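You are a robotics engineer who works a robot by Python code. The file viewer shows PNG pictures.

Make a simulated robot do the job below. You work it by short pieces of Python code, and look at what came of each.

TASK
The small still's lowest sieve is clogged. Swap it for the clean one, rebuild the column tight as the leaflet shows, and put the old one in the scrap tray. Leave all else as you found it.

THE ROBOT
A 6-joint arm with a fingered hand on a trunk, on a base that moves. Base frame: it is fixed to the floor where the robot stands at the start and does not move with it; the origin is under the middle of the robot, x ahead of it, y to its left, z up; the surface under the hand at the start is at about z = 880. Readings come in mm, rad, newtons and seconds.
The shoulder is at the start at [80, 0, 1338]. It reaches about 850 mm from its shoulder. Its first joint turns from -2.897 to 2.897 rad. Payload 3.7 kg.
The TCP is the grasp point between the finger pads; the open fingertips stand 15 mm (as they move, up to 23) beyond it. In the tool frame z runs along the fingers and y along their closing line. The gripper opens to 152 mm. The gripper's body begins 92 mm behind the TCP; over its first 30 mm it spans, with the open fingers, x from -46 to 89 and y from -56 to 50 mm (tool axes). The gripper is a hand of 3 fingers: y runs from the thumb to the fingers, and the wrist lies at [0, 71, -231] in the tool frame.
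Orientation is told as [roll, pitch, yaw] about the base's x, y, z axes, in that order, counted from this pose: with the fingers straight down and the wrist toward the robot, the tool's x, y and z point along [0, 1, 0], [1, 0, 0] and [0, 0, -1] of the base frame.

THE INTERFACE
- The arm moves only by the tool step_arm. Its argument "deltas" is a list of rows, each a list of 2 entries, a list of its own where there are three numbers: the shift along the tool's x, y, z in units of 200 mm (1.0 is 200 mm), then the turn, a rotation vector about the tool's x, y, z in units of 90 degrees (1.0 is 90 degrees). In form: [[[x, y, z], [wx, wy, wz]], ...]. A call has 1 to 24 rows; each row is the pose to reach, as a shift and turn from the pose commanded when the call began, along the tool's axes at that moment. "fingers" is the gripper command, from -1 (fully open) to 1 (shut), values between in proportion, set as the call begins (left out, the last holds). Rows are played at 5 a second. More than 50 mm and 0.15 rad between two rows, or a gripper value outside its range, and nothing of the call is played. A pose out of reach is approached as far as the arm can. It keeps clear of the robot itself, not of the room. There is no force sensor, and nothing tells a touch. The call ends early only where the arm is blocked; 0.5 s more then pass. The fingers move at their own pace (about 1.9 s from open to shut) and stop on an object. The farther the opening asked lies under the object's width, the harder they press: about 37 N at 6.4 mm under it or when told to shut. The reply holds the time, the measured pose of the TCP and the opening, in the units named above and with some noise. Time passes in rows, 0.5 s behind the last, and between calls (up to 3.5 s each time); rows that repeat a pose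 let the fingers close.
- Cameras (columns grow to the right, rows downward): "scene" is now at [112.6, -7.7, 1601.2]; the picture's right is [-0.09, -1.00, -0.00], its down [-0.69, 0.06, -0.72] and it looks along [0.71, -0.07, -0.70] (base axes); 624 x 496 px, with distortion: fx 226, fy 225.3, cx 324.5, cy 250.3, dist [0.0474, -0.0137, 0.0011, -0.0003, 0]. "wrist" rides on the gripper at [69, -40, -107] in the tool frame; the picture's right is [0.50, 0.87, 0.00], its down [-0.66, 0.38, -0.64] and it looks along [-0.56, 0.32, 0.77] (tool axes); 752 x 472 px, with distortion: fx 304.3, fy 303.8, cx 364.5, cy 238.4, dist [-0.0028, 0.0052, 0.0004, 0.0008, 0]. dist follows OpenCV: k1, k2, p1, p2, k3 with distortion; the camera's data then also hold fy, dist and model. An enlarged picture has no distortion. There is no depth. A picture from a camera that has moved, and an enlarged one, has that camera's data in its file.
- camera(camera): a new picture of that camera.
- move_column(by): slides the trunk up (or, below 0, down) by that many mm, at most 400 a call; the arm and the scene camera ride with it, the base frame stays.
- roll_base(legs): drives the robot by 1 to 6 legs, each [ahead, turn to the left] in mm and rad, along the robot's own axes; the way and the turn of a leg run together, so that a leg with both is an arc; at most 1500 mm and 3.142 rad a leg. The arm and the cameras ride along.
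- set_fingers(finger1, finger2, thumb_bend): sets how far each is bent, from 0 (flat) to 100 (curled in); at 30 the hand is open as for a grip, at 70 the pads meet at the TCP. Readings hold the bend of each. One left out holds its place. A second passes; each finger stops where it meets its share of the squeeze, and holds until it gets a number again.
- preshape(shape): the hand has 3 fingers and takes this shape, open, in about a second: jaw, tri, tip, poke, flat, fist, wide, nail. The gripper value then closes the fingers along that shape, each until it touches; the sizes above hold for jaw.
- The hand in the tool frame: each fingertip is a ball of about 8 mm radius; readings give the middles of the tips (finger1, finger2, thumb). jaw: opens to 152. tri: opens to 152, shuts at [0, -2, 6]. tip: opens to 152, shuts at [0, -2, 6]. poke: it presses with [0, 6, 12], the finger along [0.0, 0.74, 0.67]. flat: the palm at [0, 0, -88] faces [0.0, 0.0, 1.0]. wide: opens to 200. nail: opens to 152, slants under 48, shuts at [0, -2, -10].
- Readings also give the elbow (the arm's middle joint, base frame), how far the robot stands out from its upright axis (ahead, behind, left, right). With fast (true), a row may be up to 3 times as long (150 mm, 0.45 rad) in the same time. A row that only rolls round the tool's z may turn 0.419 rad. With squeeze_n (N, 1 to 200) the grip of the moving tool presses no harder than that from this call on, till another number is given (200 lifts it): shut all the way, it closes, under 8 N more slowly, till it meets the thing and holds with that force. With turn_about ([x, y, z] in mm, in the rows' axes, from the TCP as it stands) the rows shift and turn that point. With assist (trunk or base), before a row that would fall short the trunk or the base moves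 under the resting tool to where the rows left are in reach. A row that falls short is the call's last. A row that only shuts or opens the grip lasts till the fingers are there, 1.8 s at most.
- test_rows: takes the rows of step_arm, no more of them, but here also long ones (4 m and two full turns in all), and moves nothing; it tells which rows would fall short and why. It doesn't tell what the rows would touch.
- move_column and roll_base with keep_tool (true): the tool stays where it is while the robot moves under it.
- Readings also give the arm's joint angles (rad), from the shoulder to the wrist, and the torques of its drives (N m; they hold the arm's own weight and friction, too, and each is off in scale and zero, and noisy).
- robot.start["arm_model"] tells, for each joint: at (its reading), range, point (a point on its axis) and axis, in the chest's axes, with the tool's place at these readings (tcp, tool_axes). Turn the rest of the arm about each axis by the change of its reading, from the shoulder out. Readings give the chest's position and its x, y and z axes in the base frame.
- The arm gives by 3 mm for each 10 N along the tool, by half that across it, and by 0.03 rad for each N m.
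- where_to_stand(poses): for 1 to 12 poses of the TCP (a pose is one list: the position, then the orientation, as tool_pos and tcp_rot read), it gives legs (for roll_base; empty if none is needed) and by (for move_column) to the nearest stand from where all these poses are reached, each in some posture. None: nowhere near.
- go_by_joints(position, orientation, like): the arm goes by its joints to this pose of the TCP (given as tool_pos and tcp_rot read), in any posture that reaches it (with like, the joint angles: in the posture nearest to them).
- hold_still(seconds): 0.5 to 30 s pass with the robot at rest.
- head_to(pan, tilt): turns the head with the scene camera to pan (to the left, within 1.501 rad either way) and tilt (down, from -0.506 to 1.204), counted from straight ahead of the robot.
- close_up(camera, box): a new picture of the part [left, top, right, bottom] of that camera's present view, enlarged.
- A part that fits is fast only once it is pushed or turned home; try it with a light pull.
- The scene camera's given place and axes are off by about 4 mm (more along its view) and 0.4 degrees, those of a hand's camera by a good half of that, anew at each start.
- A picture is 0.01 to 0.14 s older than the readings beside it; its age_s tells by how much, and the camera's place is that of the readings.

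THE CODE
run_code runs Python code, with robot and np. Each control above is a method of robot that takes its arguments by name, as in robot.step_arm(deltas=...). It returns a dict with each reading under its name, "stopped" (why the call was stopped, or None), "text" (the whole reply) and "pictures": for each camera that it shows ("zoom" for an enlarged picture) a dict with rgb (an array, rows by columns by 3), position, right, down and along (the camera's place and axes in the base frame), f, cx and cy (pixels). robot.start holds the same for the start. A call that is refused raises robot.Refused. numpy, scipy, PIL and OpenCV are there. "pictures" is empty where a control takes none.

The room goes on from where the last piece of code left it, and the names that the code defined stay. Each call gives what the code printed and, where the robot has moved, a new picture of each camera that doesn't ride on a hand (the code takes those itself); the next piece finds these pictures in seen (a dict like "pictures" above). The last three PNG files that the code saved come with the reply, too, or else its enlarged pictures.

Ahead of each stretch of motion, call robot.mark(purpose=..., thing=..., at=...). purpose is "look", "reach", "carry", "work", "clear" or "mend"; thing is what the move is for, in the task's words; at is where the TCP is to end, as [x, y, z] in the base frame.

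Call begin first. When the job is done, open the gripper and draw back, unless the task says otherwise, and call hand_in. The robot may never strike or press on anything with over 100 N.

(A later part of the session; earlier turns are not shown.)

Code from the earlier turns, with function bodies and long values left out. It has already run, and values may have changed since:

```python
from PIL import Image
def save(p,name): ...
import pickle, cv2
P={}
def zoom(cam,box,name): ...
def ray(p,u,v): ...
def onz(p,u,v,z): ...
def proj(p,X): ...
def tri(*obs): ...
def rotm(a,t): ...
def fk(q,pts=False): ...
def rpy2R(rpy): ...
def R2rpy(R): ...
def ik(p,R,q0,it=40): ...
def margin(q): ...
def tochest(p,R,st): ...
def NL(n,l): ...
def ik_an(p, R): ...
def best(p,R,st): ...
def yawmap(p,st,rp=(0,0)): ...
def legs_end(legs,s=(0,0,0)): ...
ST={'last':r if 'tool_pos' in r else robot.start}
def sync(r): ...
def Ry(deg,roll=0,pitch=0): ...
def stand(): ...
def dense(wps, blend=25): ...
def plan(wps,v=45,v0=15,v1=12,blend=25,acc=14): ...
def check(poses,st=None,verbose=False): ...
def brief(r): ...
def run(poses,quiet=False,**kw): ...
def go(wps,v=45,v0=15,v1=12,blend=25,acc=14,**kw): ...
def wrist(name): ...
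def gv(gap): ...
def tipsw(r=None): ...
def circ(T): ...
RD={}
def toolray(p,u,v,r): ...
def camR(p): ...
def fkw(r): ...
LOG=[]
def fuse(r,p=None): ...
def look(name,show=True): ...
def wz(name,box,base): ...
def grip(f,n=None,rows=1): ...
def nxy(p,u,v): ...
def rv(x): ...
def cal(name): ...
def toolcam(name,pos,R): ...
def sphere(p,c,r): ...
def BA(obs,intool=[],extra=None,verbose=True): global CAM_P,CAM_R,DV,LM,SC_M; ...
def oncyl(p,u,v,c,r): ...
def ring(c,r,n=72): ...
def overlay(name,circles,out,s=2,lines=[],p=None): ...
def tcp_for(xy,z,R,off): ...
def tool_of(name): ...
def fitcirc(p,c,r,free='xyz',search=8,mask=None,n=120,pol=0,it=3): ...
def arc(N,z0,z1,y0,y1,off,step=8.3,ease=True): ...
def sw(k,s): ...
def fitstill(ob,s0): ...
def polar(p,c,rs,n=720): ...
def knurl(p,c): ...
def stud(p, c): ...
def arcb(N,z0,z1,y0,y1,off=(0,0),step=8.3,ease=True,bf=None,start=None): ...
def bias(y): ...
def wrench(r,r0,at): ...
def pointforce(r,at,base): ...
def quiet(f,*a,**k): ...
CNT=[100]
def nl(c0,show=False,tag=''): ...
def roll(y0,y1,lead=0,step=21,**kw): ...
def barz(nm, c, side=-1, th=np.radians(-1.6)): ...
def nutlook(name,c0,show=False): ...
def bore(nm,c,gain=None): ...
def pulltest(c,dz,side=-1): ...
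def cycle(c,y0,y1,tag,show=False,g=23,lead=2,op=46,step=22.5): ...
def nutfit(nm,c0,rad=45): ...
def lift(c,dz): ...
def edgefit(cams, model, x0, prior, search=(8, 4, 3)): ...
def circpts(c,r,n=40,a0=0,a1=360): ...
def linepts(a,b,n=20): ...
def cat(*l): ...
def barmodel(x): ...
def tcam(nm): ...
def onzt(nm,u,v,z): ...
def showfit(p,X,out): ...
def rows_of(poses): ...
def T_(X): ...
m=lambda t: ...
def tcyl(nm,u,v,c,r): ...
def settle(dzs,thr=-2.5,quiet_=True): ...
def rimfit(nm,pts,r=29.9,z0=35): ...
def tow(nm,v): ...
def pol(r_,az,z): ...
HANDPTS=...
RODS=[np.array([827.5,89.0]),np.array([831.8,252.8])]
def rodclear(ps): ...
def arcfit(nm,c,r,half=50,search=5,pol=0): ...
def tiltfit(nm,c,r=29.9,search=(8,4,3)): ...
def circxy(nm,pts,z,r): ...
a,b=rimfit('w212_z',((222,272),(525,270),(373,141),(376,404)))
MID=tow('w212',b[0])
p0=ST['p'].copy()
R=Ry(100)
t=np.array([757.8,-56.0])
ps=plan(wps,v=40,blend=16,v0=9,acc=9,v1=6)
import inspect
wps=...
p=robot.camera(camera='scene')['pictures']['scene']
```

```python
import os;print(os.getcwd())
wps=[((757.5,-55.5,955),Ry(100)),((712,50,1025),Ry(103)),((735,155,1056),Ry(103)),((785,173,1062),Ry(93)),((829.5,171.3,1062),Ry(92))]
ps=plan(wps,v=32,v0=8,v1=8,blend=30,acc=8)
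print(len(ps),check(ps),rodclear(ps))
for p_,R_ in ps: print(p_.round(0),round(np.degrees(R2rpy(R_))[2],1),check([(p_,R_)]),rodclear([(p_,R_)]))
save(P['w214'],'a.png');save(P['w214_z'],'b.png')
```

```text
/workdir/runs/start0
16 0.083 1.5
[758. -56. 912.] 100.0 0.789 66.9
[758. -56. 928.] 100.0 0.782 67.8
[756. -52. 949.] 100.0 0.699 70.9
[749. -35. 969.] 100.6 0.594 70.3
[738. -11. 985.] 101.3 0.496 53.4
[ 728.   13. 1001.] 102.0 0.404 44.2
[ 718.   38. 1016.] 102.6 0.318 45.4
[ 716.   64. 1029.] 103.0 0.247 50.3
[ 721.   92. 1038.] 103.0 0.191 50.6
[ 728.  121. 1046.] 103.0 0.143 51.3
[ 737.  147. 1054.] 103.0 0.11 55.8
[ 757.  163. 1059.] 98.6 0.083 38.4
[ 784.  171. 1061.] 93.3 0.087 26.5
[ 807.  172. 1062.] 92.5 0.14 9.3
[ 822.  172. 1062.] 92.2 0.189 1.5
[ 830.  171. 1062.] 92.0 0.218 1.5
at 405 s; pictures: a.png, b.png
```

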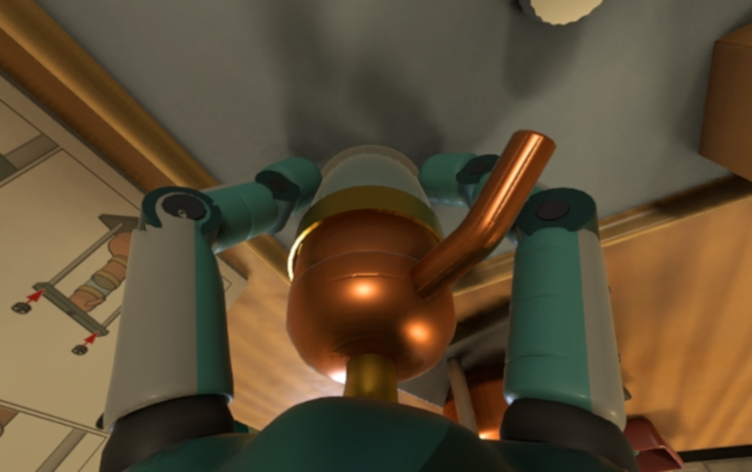

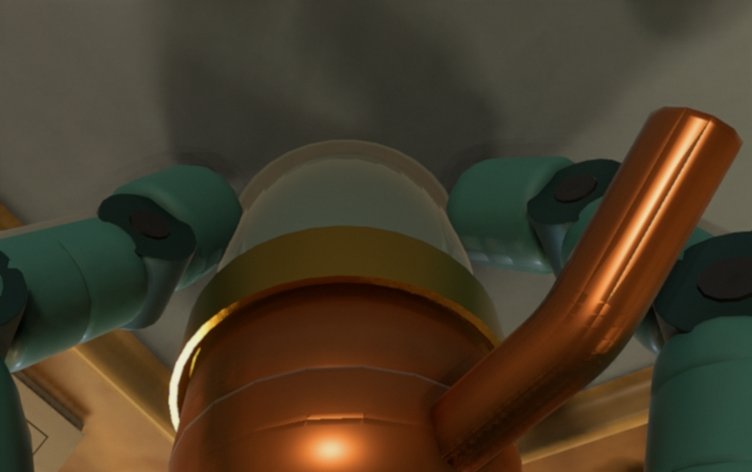

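```python
robot.mark(purpose='carry',thing='glass with top sieve and cap',at=[829.5,171.5,1042])
wps=[((757.5,-55.5,955),Ry(100)),((712,50,1025),Ry(103)),((735,155,1056),Ry(103)),((785,173,1060),Ry(93)),((829.0,172.3,1056),Ry(92))]
ps=plan(wps,v=32,v0=7,v1=6,blend=30,acc=7)
print(len(ps),check(ps),rodclear(ps))
r=run(ps)
CNT[0]=300
look('w215');wz('w215_z',[300,95,440,195],'w215')
zoom('scene',[272,228,332,296],'s215')
```

```text
17 0.084 2.1
t 409.1 stopped None pos [830.8, 169.8, 1058.2] rot [-0.23  0.11 92.19] gap 48.3 bend [56.0, 58.0, 58.0] 
  tips [[29.2, 17.1, 5.4], [-27.3, 15.9, 6.6], [0.2, -31.0, 6.4]] 
  q [-0.164, 0.862, 0.0, 0.866, -0.71, -1.775, -1.569] tq [0.78, 19.36, 0.98, 5.9, -0.97, -0.08, 0.35] chest [209.7, 147.1, 1477.9]
w215 fused [ 831.138  170.297 1058.524] cmd [ 829.   172.3 1056. ] dev [ 2.138 -2.003  2.524] spread [0.704 0.508 0.733] rot dev [-0.093 -0.173  0.209] 
   tip circle (array([ 829.836,  171.381, 1052.387]), 32.16260260254955) in tool (array([1.276, 1.143, 6.133]), 32.16138626123829)
at 409 s; pictures: scene, w215.png, w215_z.png, s215.png
```

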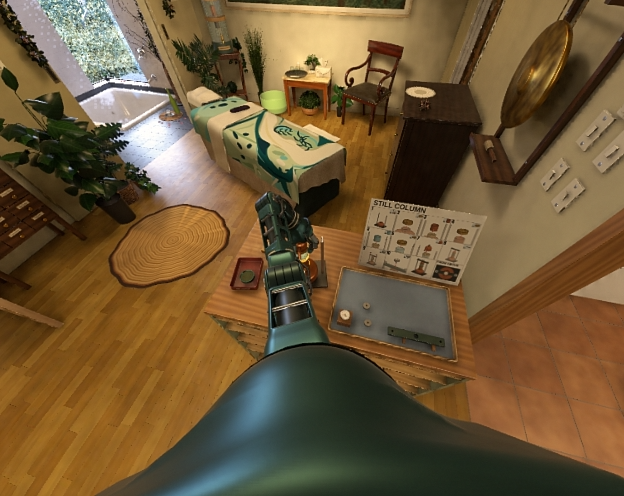

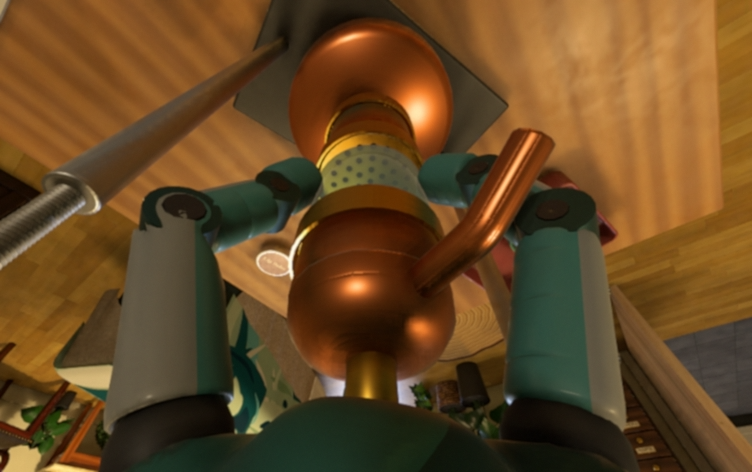

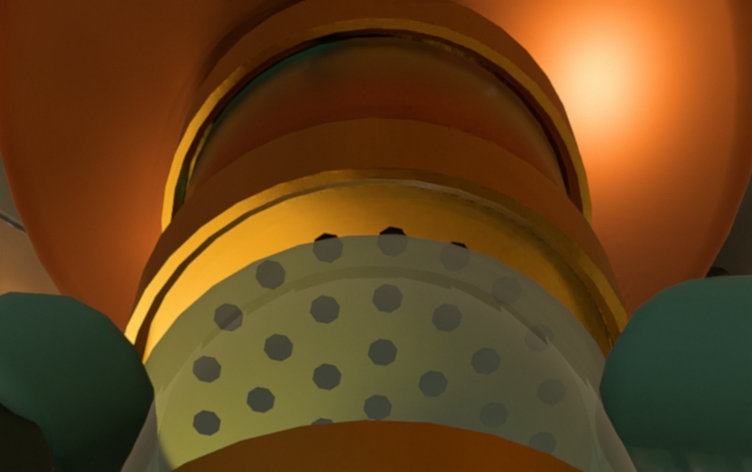

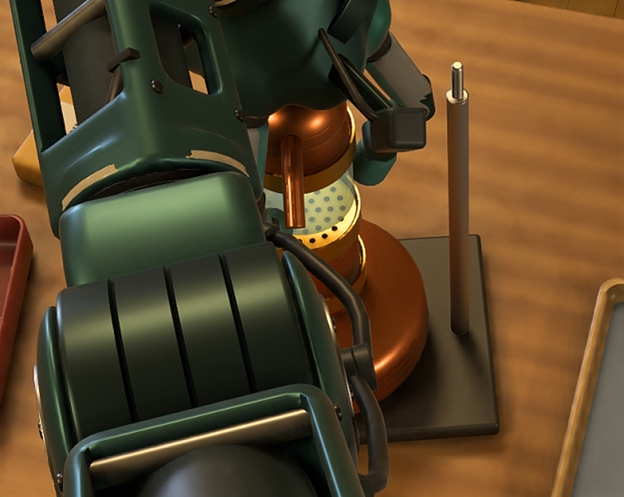

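```python
zt=P['w215']['tp'][2]
a=circxy('w215_z',[(125,343),(160,283),(215,226),(290,184),(380,168),(470,181),(545,220),(600,272),(628,318)],zt-1022,29.9);print(a)
b=circxy('w215_z',[(148,360),(190,305),(260,256),(330,238),(400,235),(460,247),(520,275),(575,320),(607,355)],24.5,25.7);print(b)
print(tow('w215',np.r_[a[0],zt-1022]),tow('w215',np.r_[b[0],24.5]))
```

```text
(array([-0.288,  2.706]), array([ 0.2, -0.3, -0.2,  0.1,  0.2,  0.2, -0.1, -0.1, -0. ]), (array([-0.18 ,  2.192, 36.524, 29.9  ]), 0.22, 0.95))
(array([1.77 , 0.655]), array([ 0.4,  0.2,  0.2, -0.2, -0.2, -0.3, -0.2,  0. ,  0.8]), (array([ 1.727,  0.707, 24.5  , 25.7  ]), 1.5, 0.46))
[ 831.432  172.953 1021.996] [ 829.418  170.843 1034.018]
at 409 s; pictures: none, as the robot has not moved
```

```python
wz('w215_c',[250,170,500,410],'w215');wz('w215_r',[0,130,160,280],'w215')
```

```text
at 409 s; pictures: w215_c.png, w215_r.png
```

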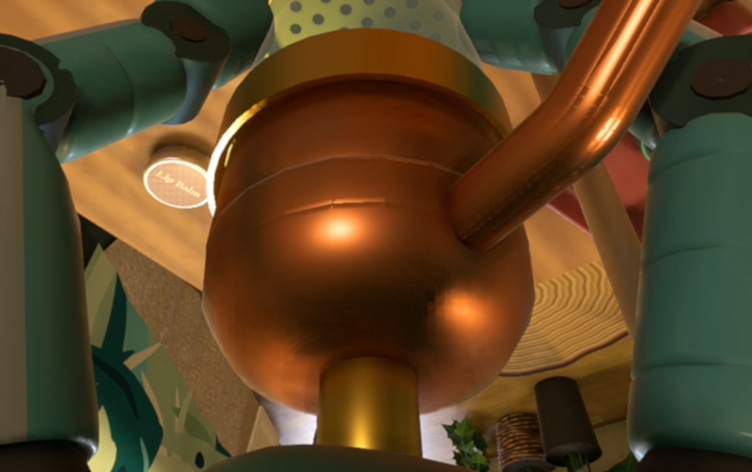

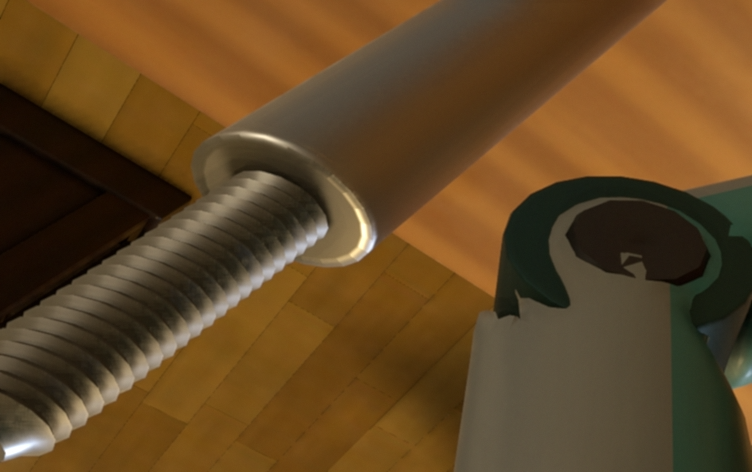

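```python
for nm in LOG[-60:]:
    p=P[nm];print(nm,p['tp'].round(1),round(np.degrees(R2rpy(p['tR']))[2],1),RD[nm]['finger_gap'],RD[nm]['t'],[k for k in P if k.startswith(nm+'_')])
```

```text
w151 [ 831.2  253.  1138. ] 178.2 27.4 233.8 ['w151_z']
w152 [ 831.9  253.4 1138.5] 178.4 24.9 238.9 ['w152_z']
w153 [ 830.9  253.9 1138.4] 178.5 29.2 244.6 ['w153_z']
w154 [ 830.9  253.5 1140.3] 178.1 26.6 251.3 ['w154_z']
w155 [ 830.6  252.8 1140.8] 177.9 26.3 252.0 ['w155_z']
w156 [ 830.6  253.4 1140.6] 178.3 29.1 257.2 ['w156_z']
w157 [ 831.   252.5 1140.8] 178.2 28.3 262.5 ['w157_z']
w158 [ 830.7  252.9 1140.6] 178.0 28.5 263.2 ['w158_z']
w159 [ 831.   252.2 1142.4] 178.3 26.7 268.9 ['w159_z']
w160 [ 832.   253.  1143.3] 178.4 25.9 274.6 ['w160_z']
w161 [ 831.5  253.2 1145.1] 178.3 25.7 275.2 ['w161_z']
w162 [ 831.5  254.7 1149.2] 178.1 25.9 276.0 ['w162_z']
w163 [655.7 -67.6 903.2] 125.1 25.6 280.0 ['w163_z']
w164 [655.9 -66.4 902.2] 125.2 44.2 281.5 ['w164_z']
w170 [ 819.4  186.4 1150.9] 173.6 75.2 284.6 ['w170_z']
w171 [ 819.7  185.2 1123. ] 174.0 36.2 287.8 []
w172 [ 816.7  186.9 1132.6] 174.1 26.6 289.3 ['w172_z']
w173 [ 820.3  180.3 1121.4] 174.0 70.6 293.2 ['w173_z']
w174 [ 820.9  180.6 1121.1] 174.2 30.0 295.0 ['w174_z']
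w175 [ 822.8  180.1 1132.5] 174.1 28.1 296.3 ['w175_z']
w176 [ 822.7  178.9 1159.7] 173.0 28.1 297.5 ['w176_z', 'w176_y']
w177 [ 527.3 -228.1  914.3] -21.7 28.0 304.3 []
w178 [ 527.3 -226.3  904.6] -21.6 28.0 305.2 []
w179 [ 527.2 -226.4  905. ] -21.6 50.9 306.4 ['w179_z', 'w179_y']
w180 [ 829.7  171.  1128.2] 91.9 69.5 312.7 ['w180_z']
w181 [ 830.3  169.9 1042.8] 92.0 69.5 314.6 ['w181_z']
w182 [ 830.6  171.7 1041. ] 92.0 48.9 316.0 ['w182_z']
w183 [ 830.1  172.2 1061.6] 92.0 48.9 317.5 ['w183_z']
w184 [759.1 -55.3 915.6] 100.3 48.9 321.5 ['w184_z']
w185 [759.5 -56.2 905.5] 100.3 49.0 323.3 ['w185_z']
w186 [760.  -55.1 906.1] 100.3 69.9 325.0 []
w187 [ 829.1  172.5 1050.8] 115.3 70.0 329.0 ['w187_z']
w188 [831.6 169.8 990.8] 115.3 49.1 332.6 ['w188_z']
w189 [ 830.7  171.4 1017.9] 115.3 48.9 334.1 ['w189_z']
w190 [ 694.  -178.3  904.1] 109.9 49.3 342.2 ['w190_z']
w191 [ 692.7 -176.7  902.6] 109.9 71.4 344.0 []
w192 [ 830.3  170.9 1009.2] 115.1 71.5 350.2 ['w192_z']
w193 [828.4 171.7 973.8] 115.1 71.5 351.7 ['w193_z']
w194 [829.7 169.7 974. ] 115.1 55.2 353.9 []
w195 [ 829.6  170.  1004.5] 115.1 55.4 355.4 ['w195_z']
w196 [843.  409.7 937.2] 172.2 55.1 359.3 []
w197 [843.8 410.8 904.4] 172.3 54.5 360.8 []
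w198 [844.  411.  906.1] 172.2 66.4 362.3 ['w198_z']
w199 [ 670.6 -345.5  934.4] 106.0 67.4 367.5 ['w199_z']
w200 [ 668.8 -340.6  900.7] 106.1 71.0 369.0 ['w200_z']
w201 [ 666.9 -341.6  900.1] 106.1 52.8 370.6 ['w201_z']
w202 [ 668.  -341.2  921.3] 106.1 52.7 371.9 ['w202_z']
w203 [ 828.   169.7 1008.9] 115.0 54.4 376.8 ['w203_z']
w204 [828.6 169.4 987.7] 115.0 53.8 378.1 ['w204_z']
w205 [828.9 170.  977.9] 115.1 53.7 379.5 ['w205_z']
w206 [829.2 169.7 977.1] 115.0 71.4 380.6 ['w206_z']
w207 [ 694.2 -177.4  968.2] 110.1 71.9 386.0 ['w207_z']
w208 [ 695.1 -177.   906. ] 110.2 51.0 388.9 ['w208_z']
w209 [ 829.9  170.5 1019.5] 115.3 49.4 393.6 ['w209_z', 'w209_y']
w210 [831.6 172.2 999.7] 115.3 49.3 394.9 ['w210_y']
w211 [831.8 170.5 992.8] 115.3 49.8 396.2 ['w211_z']
w212 [ 831.4  170.7 1053.4] 115.4 71.1 398.8 ['w212_z']
w213 [759.9 -57.8 991.2] 100.0 71.2 401.8 ['w213_z']
w214 [759.9 -56.9 906.6] 100.0 48.6 405.2 ['w214_z']
w215 [ 831.1  170.3 1058.5] 92.2 48.3 409.1 ['w215_z', 'w215_c', 'w215_r']
at 409 s; pictures: none, as the robot has not moved
```

```python
save(P['w181'],'a.png');save(P['w182'],'b.png');save(P['w180'],'c.png')
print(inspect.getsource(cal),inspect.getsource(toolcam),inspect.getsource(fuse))
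```

```text
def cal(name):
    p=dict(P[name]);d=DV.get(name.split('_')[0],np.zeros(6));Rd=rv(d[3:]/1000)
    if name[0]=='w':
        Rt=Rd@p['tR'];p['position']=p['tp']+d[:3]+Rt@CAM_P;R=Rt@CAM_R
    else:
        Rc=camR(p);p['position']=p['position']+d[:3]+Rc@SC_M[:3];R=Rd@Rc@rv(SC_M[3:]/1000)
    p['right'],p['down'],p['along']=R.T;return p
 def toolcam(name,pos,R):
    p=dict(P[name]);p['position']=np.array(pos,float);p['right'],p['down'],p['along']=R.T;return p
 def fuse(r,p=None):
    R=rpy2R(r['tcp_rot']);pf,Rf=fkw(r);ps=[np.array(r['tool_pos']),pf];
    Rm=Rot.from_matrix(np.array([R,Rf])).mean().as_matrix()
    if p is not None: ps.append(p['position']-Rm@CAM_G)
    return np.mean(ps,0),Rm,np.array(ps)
at 409 s; pictures: a.png, b.png, c.png
```

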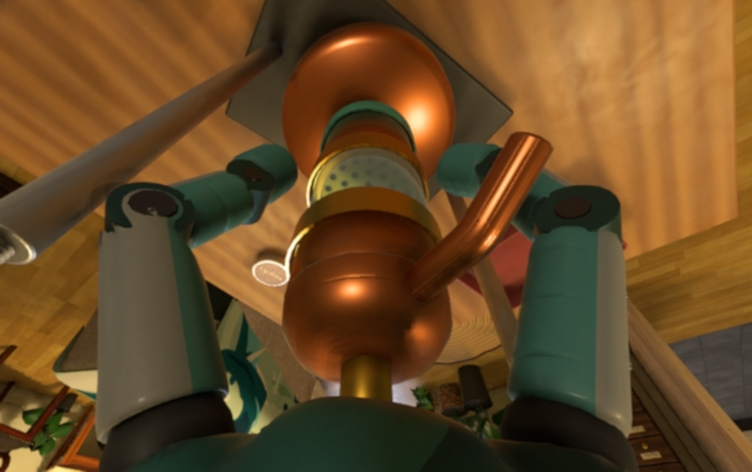

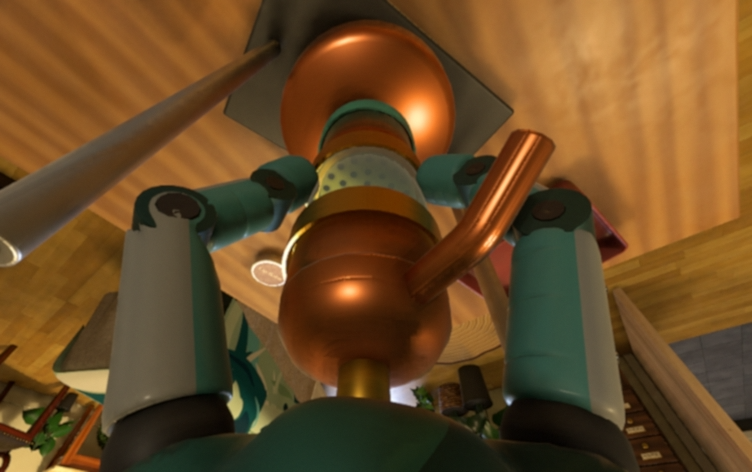

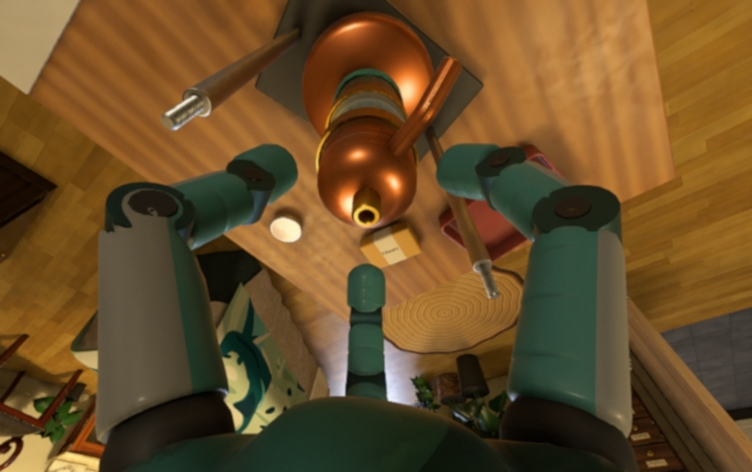

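```python
def edgept(p,u,v,du,dv,sr=6):
    g=cv2.GaussianBlur(p['rgb'].astype(np.float32),(0,0),0.7);s=np.arange(-sr,sr+.01,0.1)
    Q=np.stack([u+s*du,v+s*dv],1).astype(np.float32)[None];w=cv2.remap(g,Q[...,0],Q[...,1],cv2.INTER_CUBIC)[0]
    d=np.linalg.norm(w[10:]-w[:-10],axis=1);j=d.argmax();return Q[0,j+5],d[j]
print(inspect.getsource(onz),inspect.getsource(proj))
def crop(nm,box,s=5):
    im=Image.fromarray(P[nm]['rgb']).crop(box);return im.resize((im.width*s,im.height*s),Image.BICUBIC)
ims=[crop(n,(270,180,470,410),3) for n in ('w181','w182','w215')]
o=Image.new('RGB',(1800,690));[o.paste(i,(600*k,0)) for k,i in enumerate(ims)];o.save('a.png')
save(P['w180_z'],'b.png')
```

```text
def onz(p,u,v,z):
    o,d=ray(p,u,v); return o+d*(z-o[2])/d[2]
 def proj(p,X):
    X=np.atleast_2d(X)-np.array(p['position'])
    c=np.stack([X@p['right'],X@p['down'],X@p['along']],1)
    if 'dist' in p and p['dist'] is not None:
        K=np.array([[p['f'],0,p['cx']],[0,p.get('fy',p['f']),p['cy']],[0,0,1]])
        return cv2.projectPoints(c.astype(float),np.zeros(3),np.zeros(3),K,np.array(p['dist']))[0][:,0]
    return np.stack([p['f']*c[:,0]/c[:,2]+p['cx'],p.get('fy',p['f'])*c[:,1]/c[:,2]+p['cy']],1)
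at 409 s; pictures: a.png, b.png
```

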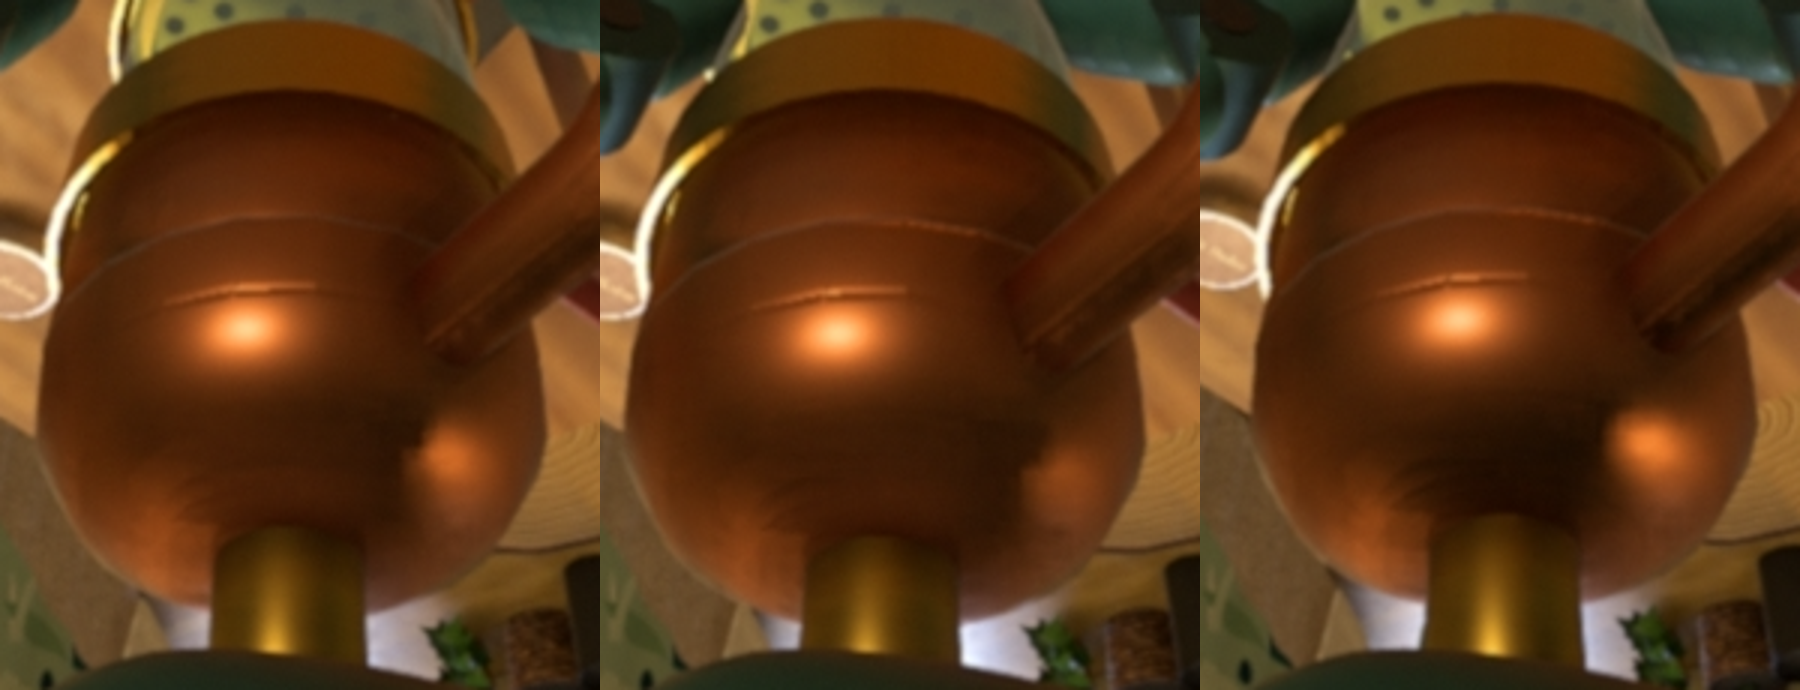

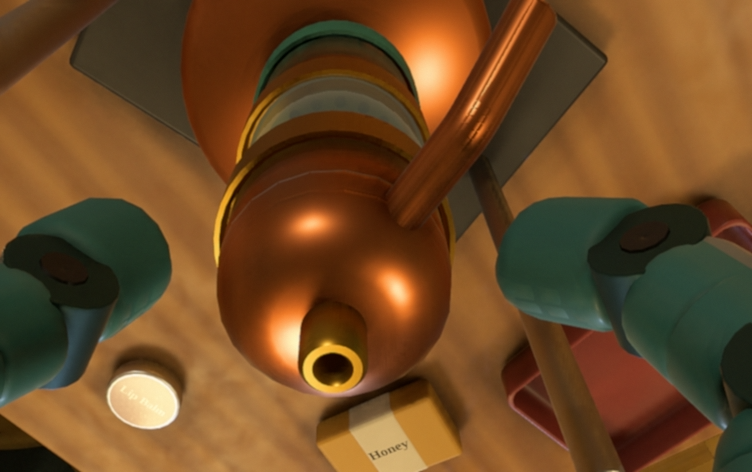

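```python
def sil_model(cam,c,r,zs):
    o=cam['position'][:2];d=np.array(c[:2])-o;L=np.linalg.norm(d);a=np.arctan2(d[1],d[0]);b=np.arcsin(r/L);X=[]
    for s in (1,-1):
        q=o+np.sqrt(L*L-r*r)*np.array([np.cos(a+s*b),np.sin(a+s*b)]);X+=[[q[0],q[1],z] for z in zs]
    X=np.array(X);return X,np.tile([0,0,1.],(len(X),1))
def circ_model(c,r,t):
    t=np.radians(t);return np.array(c)+r*np.stack([np.cos(t),np.sin(t),0*t],1),np.stack([-np.sin(t),np.cos(t),0*t],1)
for nm in ('w180','w181','w182','w183','w215'):
    cm=cal(nm)
    x=edgefit([cm],lambda x:sil_model(cm,x,5.4,np.linspace(980,1095,40)),np.array([827.5,89.]),np.array([5,5.]),search=(8,4,2))
    # pot outline (widest circle)
    y=edgefit([cm],lambda x:circ_model(x[:3],x[3],np.r_[np.linspace(135,290,60)]),np.array([829.6,171.,915,60.]),np.array([5,5.,.1,10]),search=(14,6,3))
    print(nm,P[nm]['tp'].round(1),'rod',x,'pot',y)
```

```text
w180 [ 829.7  171.  1128.2] rod (array([828.872,  87.526]), 0.28, 0.99, 80) pot (array([829.757, 169.892, 915.   ,  63.567]), 0.22, 0.97, 60)
w181 [ 830.3  169.9 1042.8] rod (array([828.387,  87.971]), 0.19, 0.99, 80) pot (array([830.63 , 169.986, 915.   ,  63.816]), 0.33, 0.97, 60)
w182 [ 830.6  171.7 1041. ] rod (array([828.31 ,  88.568]), 0.24, 0.97, 80) pot (array([830.477, 170.832, 915.   ,  63.976]), 0.35, 0.97, 60)
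w183 [ 830.1  172.2 1061.6] rod (array([828.386,  87.513]), 0.24, 0.99, 80) pot (array([829.696, 169.966, 915.   ,  63.855]), 0.3, 1.0, 60)
w215 [ 831.1  170.3 1058.5] rod (array([827.829,  89.554]), 0.23, 1.0, 80) pot (array([829.896, 171.725, 915.   ,  63.769]), 0.47, 0.95, 60)
at 409 s; pictures: none, as the robot has not moved
```

```python
p0=ST['p'].copy()
r=run([(p0+[0.3,0.3,-5],ST['R']),(p0+[0.4,0.4,-9.5],ST['R'])])
look('w216',False);wz('w216_z',[300,95,440,195],'w216')
def where(nm,zn):
    cm=cal(nm)
    x=edgefit([cm],lambda x:sil_model(cm,x,5.4,np.linspace(980,1095,40)),np.array([827.5,89.]),np.array([5,5.]),search=(8,4,2))
    y=edgefit([cm],lambda x:circ_model(x[:3],x[3],np.r_[np.linspace(135,290,60)]),np.array([829.6,171.,915,63.8]),np.array([5,5.,.1,10]),search=(10,6,3))
    s=fitcirc(cal(zn),np.array([831.3,172.5,1022]),29.9,'xy',search=12,mask=lambda t:np.abs((t-212+180)%360-180)<62,n=360)
    print('rod+',x[0]+[2.2,81.9],'pot',y[0],'sieve',s,'glass',tow(nm,[1.4,1.0,24.5]))
where('w216','w216_z')
```

```text
t 410.0 stopped None pos [831.6, 171.1, 1049.5] rot [-0.23  0.11 92.25] gap 48.3 bend [56.0, 58.0, 58.0] 
  tips [[29.2, 17.1, 5.4], [-27.3, 15.9, 6.6], [0.2, -31.0, 6.4]] 
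  q [-0.166, 0.86, 0.0, 0.834, -0.707, -1.749, -1.545] tq [0.81, 19.65, 0.77, 6.01, -0.91, -0.17, 0.43] chest [209.6, 145.7, 1477.3]
w216 fused [ 831.095  170.876 1048.713] cmd [ 829.4  172.7 1046.5] dev [ 1.695 -1.824  2.213] spread [0.61  0.383 0.708] rot dev [-0.129 -0.211  0.261] 
   tip circle (array([ 829.796,  171.955, 1042.576]), 32.16286336065688) in tool (array([1.276, 1.143, 6.133]), 32.16138626123829)
rod+ [830.317 170.803] pot [830.033 170.971 915.     63.775] sieve (array([ 832.222,  173.442, 1022.   ,   29.9  ]), 1.67, 0.45) glass [ 829.747  171.765 1024.206]
at 410 s; pictures: scene, w216_z.png
```

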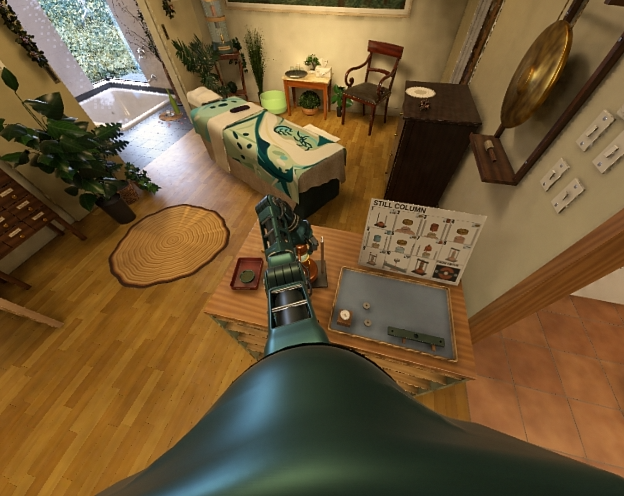

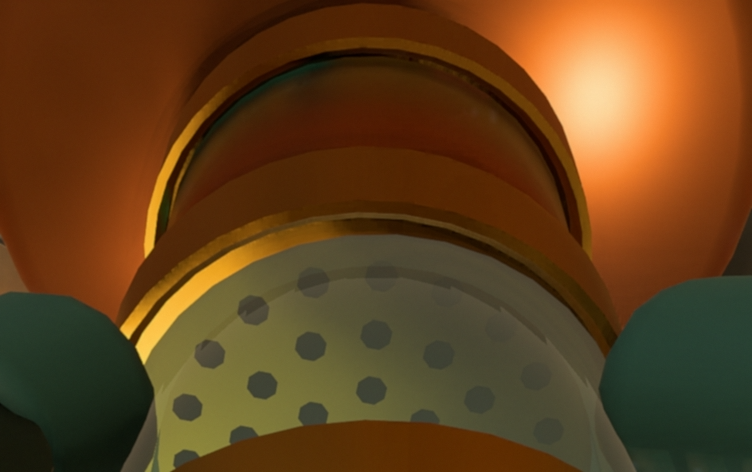

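```python
zt=P['w216']['tp'][2]
a=circxy('w216_z',[(121,324),(150,287),(200,246),(270,213),(360,199),(440,208),(520,243),(580,293),(618,337)],zt-1022,29.9);print(a)
b=circxy('w216_z',[(146,362),(190,305),(260,256),(330,237),(400,235),(460,248),(520,277),(575,322),(604,355)],24.5,25.7);print(b)
tc=tcam('w216_z')
overlay('w216_z',[(np.r_[a[2][0][:2],zt-1022],29.9),(np.r_[a[2][0][:2],zt-1022],28.2),(np.r_[b[0],24.5],25.7)],'a.png',p=tc)
```

```text
(array([-0.571,  0.543]), array([-0. , -0. , -0. ,  0.1,  0.1,  0.1, -0.2, -0.3,  0.3]), (array([-0.455,  0.788, 26.713, 29.9  ]), 0.29, 0.84))
(array([1.651, 0.533]), array([ 0.4,  0.1,  0.1, -0.1, -0.2, -0.3, -0.3,  0.1,  0.7]), (array([ 1.655,  0.694, 24.5  , 25.7  ]), 1.16, 0.58))
at 410 s; pictures: a.png
```

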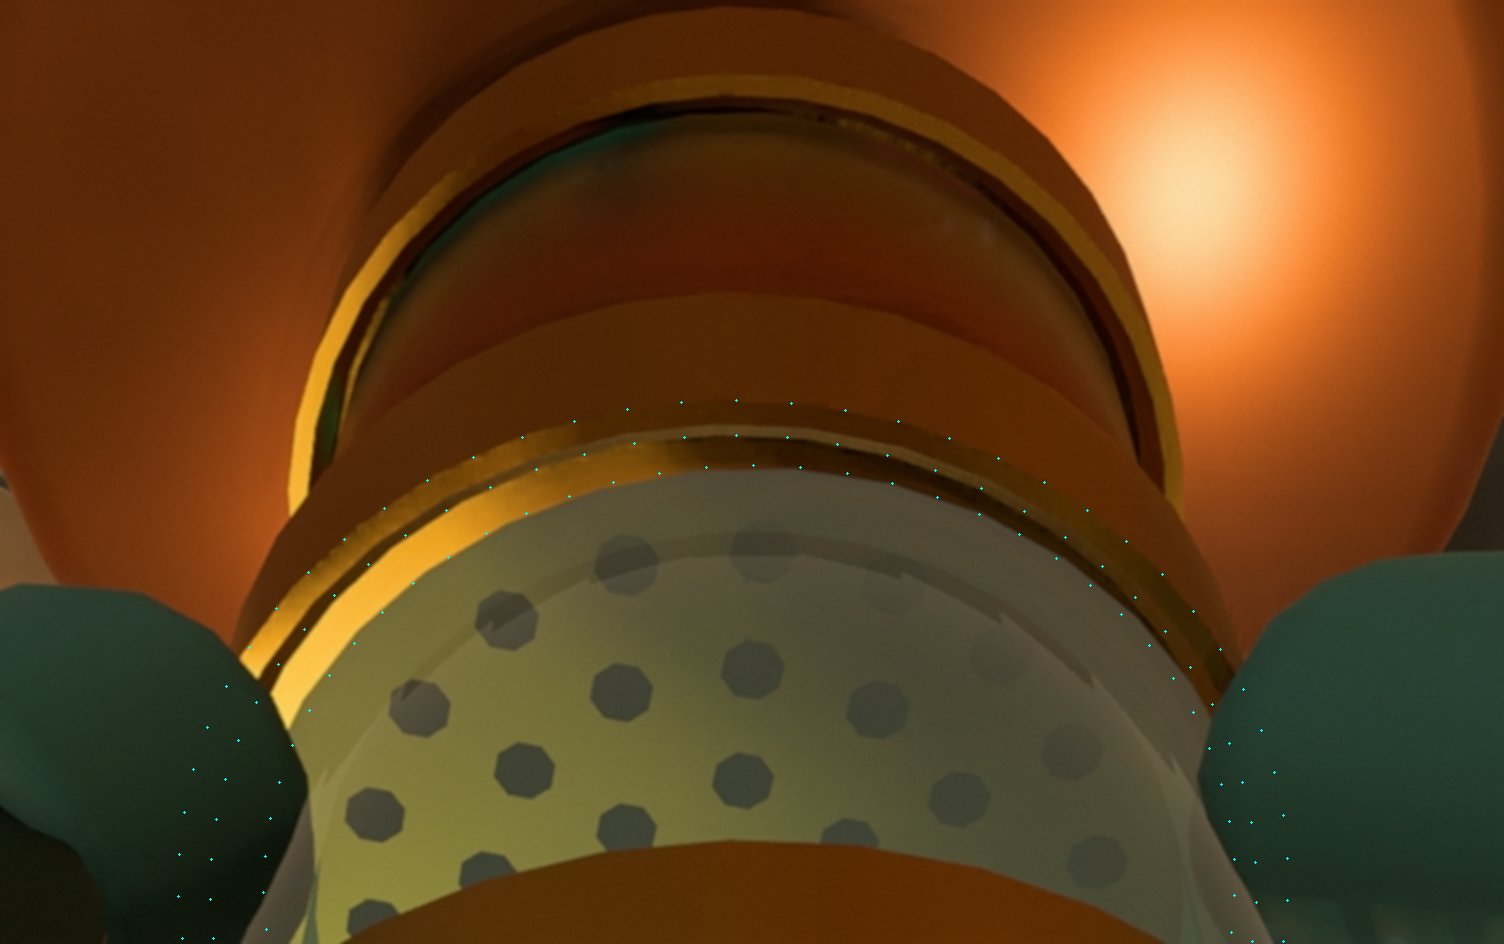

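```python
p0=ST['p'].copy();B0=np.array(ST['last']['joint torques'])
r=run([(p0+[0.8,-0.3,-1],ST['R']),(p0+[0.9,-0.3,-4],ST['R']),(p0+[0.9,-0.3,-7],ST['R'])])
print(pointforce(r,tipsw().mean(0),B0)[0].round(1))
look('w217');wz('w217_z',[300,95,440,195],'w217');where('w217','w217_z')
```

```text
t 411.1 stopped None pos [831.3, 171.0, 1042.8] rot [-0.23  0.11 92.25] gap 48.5 bend [57.0, 58.0, 58.0] 
  tips [[29.2, 17.1, 5.4], [-27.3, 15.9, 6.6], [0.2, -31.0, 6.4]] 
  q [-0.168, 0.867, 0.0, 0.794, -0.703, -1.724, -1.522] tq [1.0, 18.64, 0.65, 4.96, -0.48, -0.18, 0.34] chest [209.3, 145.6, 1478.9]
[-0.5  0.5 -3. ]
w217 fused [ 831.749  171.265 1043.271] cmd [ 830.3  172.4 1039.5] dev [ 1.449 -1.135  3.771] spread [0.601 0.273 0.532] rot dev [-0.111 -0.247  0.286] 
   tip circle (array([ 830.453,  172.346, 1037.133]), 32.1630222762313) in tool (array([1.276, 1.143, 6.133]), 32.16138626123829)
rod+ [830.482 170.856] pot [830.415 171.086 915.     63.93 ] sieve (array([ 831.844,  171.968, 1022.   ,   29.9  ]), 0.27, 0.59) glass [ 830.416  172.161 1018.763]
at 411 s; pictures: scene, w217.png, w217_z.png
```

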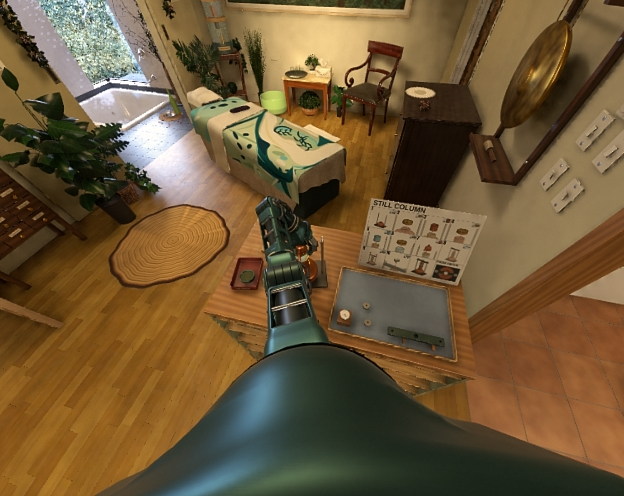

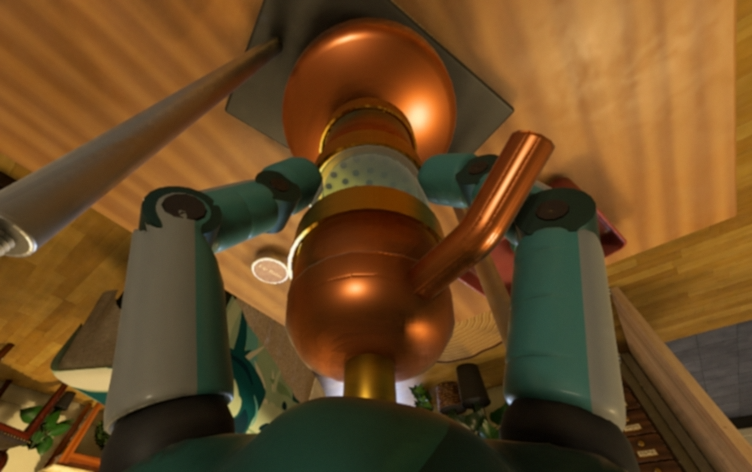

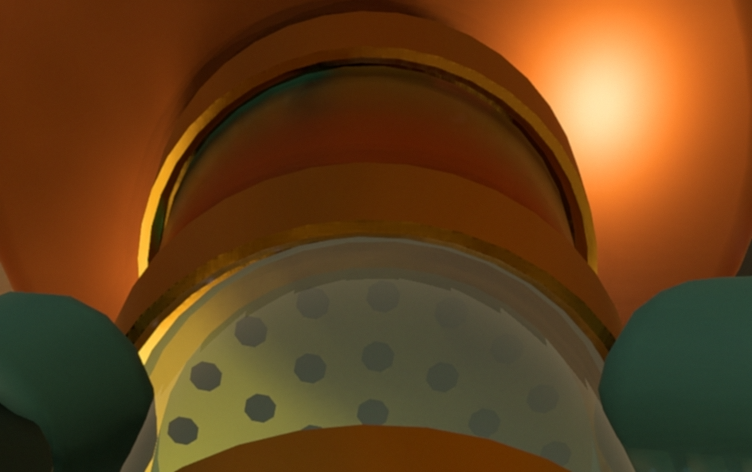

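```python
robot.mark(purpose='clear',thing='glass with top sieve and cap',at=[829.5,171.5,1135])
p0=ST['p'].copy()+[0,-0.3,1.0]
ps=[(p0,ST['R'])]*3
r=run(ps,fingers=gv(70))
print(r['finger_gap'])
look('w218',False);wz('w218_z',[300,95,440,195],'w218')
if r['finger_gap']>62:
    r=go([((829.8,172,1132),Ry(92))],v=30,v0=8,v1=12,acc=10)
    look('w219');wz('w219_z',[290,110,470,250],'w219')
```

```text
t 412.2 stopped None pos [831.1, 171.2, 1042.7] rot [-0.23  0.11 92.25] gap 68.7 bend [52.0, 52.0, 52.0] 
  tips [[37.4, 21.6, 6.1], [-36.1, 21.0, 6.2], [-0.3, -42.9, 6.1]] 
  q [-0.168, 0.867, 0.0, 0.794, -0.703, -1.726, -1.522] tq [1.45, 18.29, 1.35, 4.81, -0.62, -0.09, 0.39] chest [209.3, 145.8, 1478.9]
68.7
w218 fused [ 831.482  171.44  1043.186] cmd [ 830.3  172.1 1040.5] dev [ 1.182 -0.66   2.686] spread [0.683 0.271 0.49 ] rot dev [-0.118 -0.204  0.252] 
   tip circle (array([ 830.69 ,  171.104, 1037.052]), 42.624223327521804) in tool (array([ 0.826, -0.291,  6.133]), 42.62434545892914)
t 414.0 stopped None pos [831.7, 170.3, 1135.2] rot [-0.23  0.11 92.25] gap 69.8 bend [52.0, 52.0, 52.0] 
  tips [[37.4, 21.6, 6.1], [-37.5, 22.0, 5.6], [-0.3, -42.9, 6.1]] 
  q [-0.166, 0.915, 0.0, 1.049, -0.759, -1.951, -1.733] tq [1.06, 19.04, 0.62, 4.63, -0.49, 0.16, 0.35] chest [209.3, 145.9, 1478.9]
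w219 fused [ 831.8    170.347 1135.492] cmd [ 829.8  172.  1132. ] dev [ 2.    -1.653  3.492] spread [0.326 0.391 0.376] rot dev [-0.125 -0.205  0.257] 
   tip circle (array([ 831.975,  170.628, 1129.558]), 43.18848660043854) in tool (array([-0.165,  0.289,  5.933]), 43.188986019098955)
at 414 s; pictures: scene, w218_z.png, w219.png, w219_z.png
```

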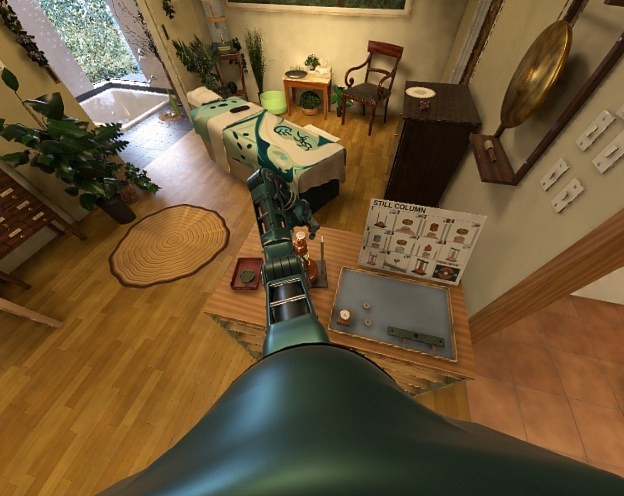

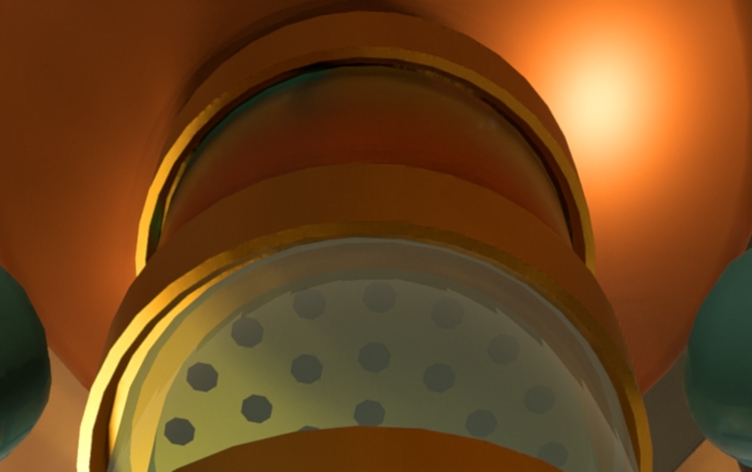

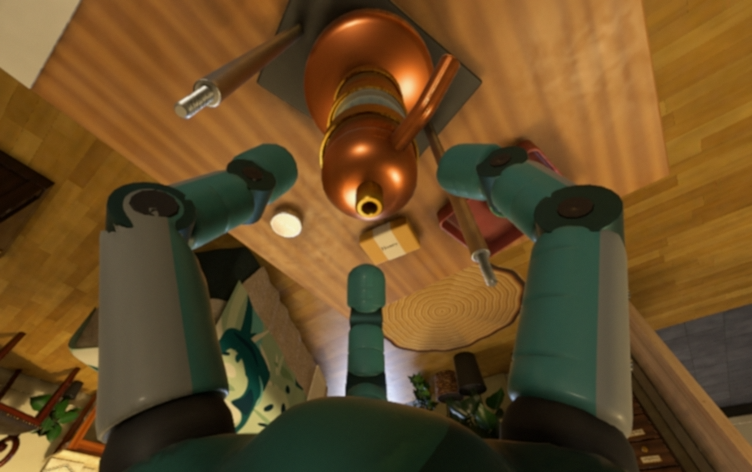

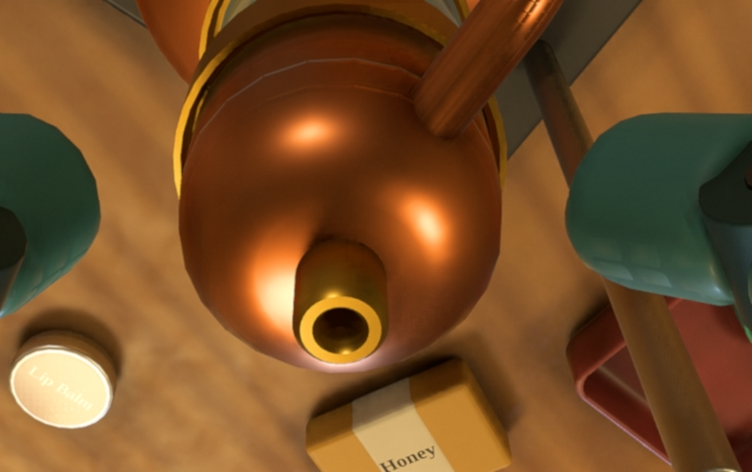

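```python
wz('w219_R',[160,65,240,135],'w219');wz('w219_L',[455,235,515,295],'w219');wz('w219_N',[340,175,400,230],'w219')
```

```text
at 414 s; pictures: w219_R.png, w219_L.png, w219_N.png
```

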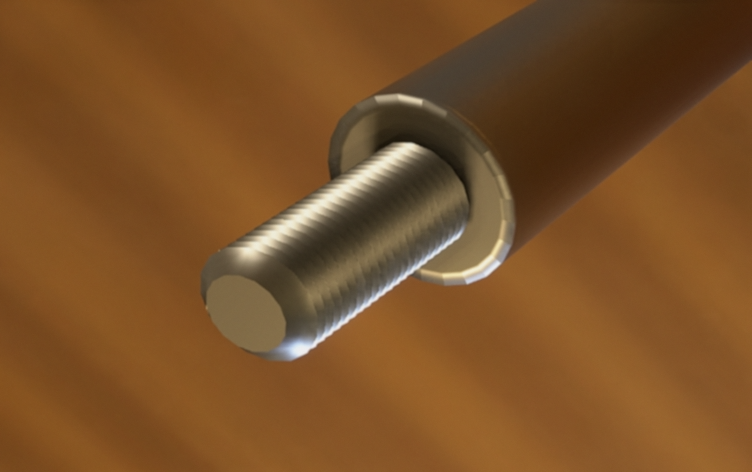

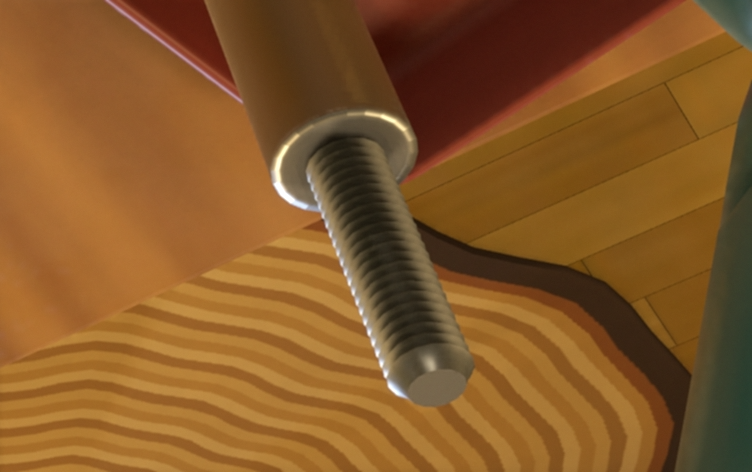

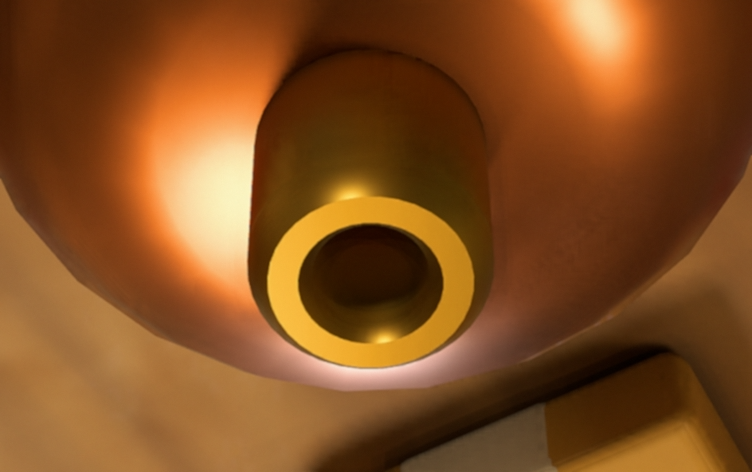

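```python
sR=fitcirc(cal('w219_R'),onz(cal('w219_R'),246,312,1130.2),2.0,'xy',search=4)
sL=fitcirc(cal('w219_L'),onz(cal('w219_L'),437,387,1130.2),2.0,'xy',search=4)
nz=fitcirc(cal('w219_N'),onz(cal('w219_N'),370,283,1121),5.7,'xyr',search=10)
print(sR,sL,nz);mid=(sR[0]+sL[0])/2;d=sL[0]-sR[0]
print('mid',mid,'len',np.linalg.norm(d[:2]),'ang',np.degrees(np.arctan2(-d[0],d[1])),'nozzle-mid',nz[0][:2]-mid[:2])
# same in the original state
c0=cal('w180');print('orig',onz(c0,169,123,1130.2),onz(c0,493,296,1130.2))
n0=fitcirc(cal('w180_z'),onz(cal('w180_z'),333,368,1121),5.7,'xyr',search=5);print(n0)
for nm,uv in (('w180',(450,62)),('w219',(449,58))):
    for z in (1070,1080,1090):
        q=onz(cal(nm),*uv,z);cN=n0[0] if nm=='w180' else nz[0];print(nm,z,q.round(1),np.degrees(np.arctan2(q[1]-cN[1],q[0]-cN[0]))%360)
zoom('scene',[272,215,332,296],'s219')
```

```text
(array([ 827.817,   88.81 , 1130.2  ,    2.   ]), 0.48, 0.99) (array([ 832.503,  252.375, 1130.2  ,    2.   ]), 0.44, 0.94) (array([ 831.869,  171.751, 1121.   ,    5.819]), 0.48, 0.86)
mid [ 830.16   170.593 1130.2      2.   ] len 163.6319591382138 ang -1.6412868538337908 nozzle-mid [1.709 1.158]
orig [ 827.426   89.129 1130.2  ] [ 832.319  251.36  1130.2  ]
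(array([ 830.18 ,  170.967, 1121.   ,    5.87 ]), 0.24, 0.87)
w180 1070 [ 763.9  175.5 1070. ] 176.11472565650035
w180 1080 [ 763.7  172.6 1080. ] 178.59230470012363
w180 1090 [ 763.4  169.7 1090. ] 181.05676187692973
w219 1070 [ 765.2  175.4 1070. ] 176.9089740151417
w219 1080 [ 765.   172.5 1080. ] 179.34755977481723
w219 1090 [ 764.9  169.7 1090. ] 181.7753905677835
at 414 s; pictures: s219.png
```

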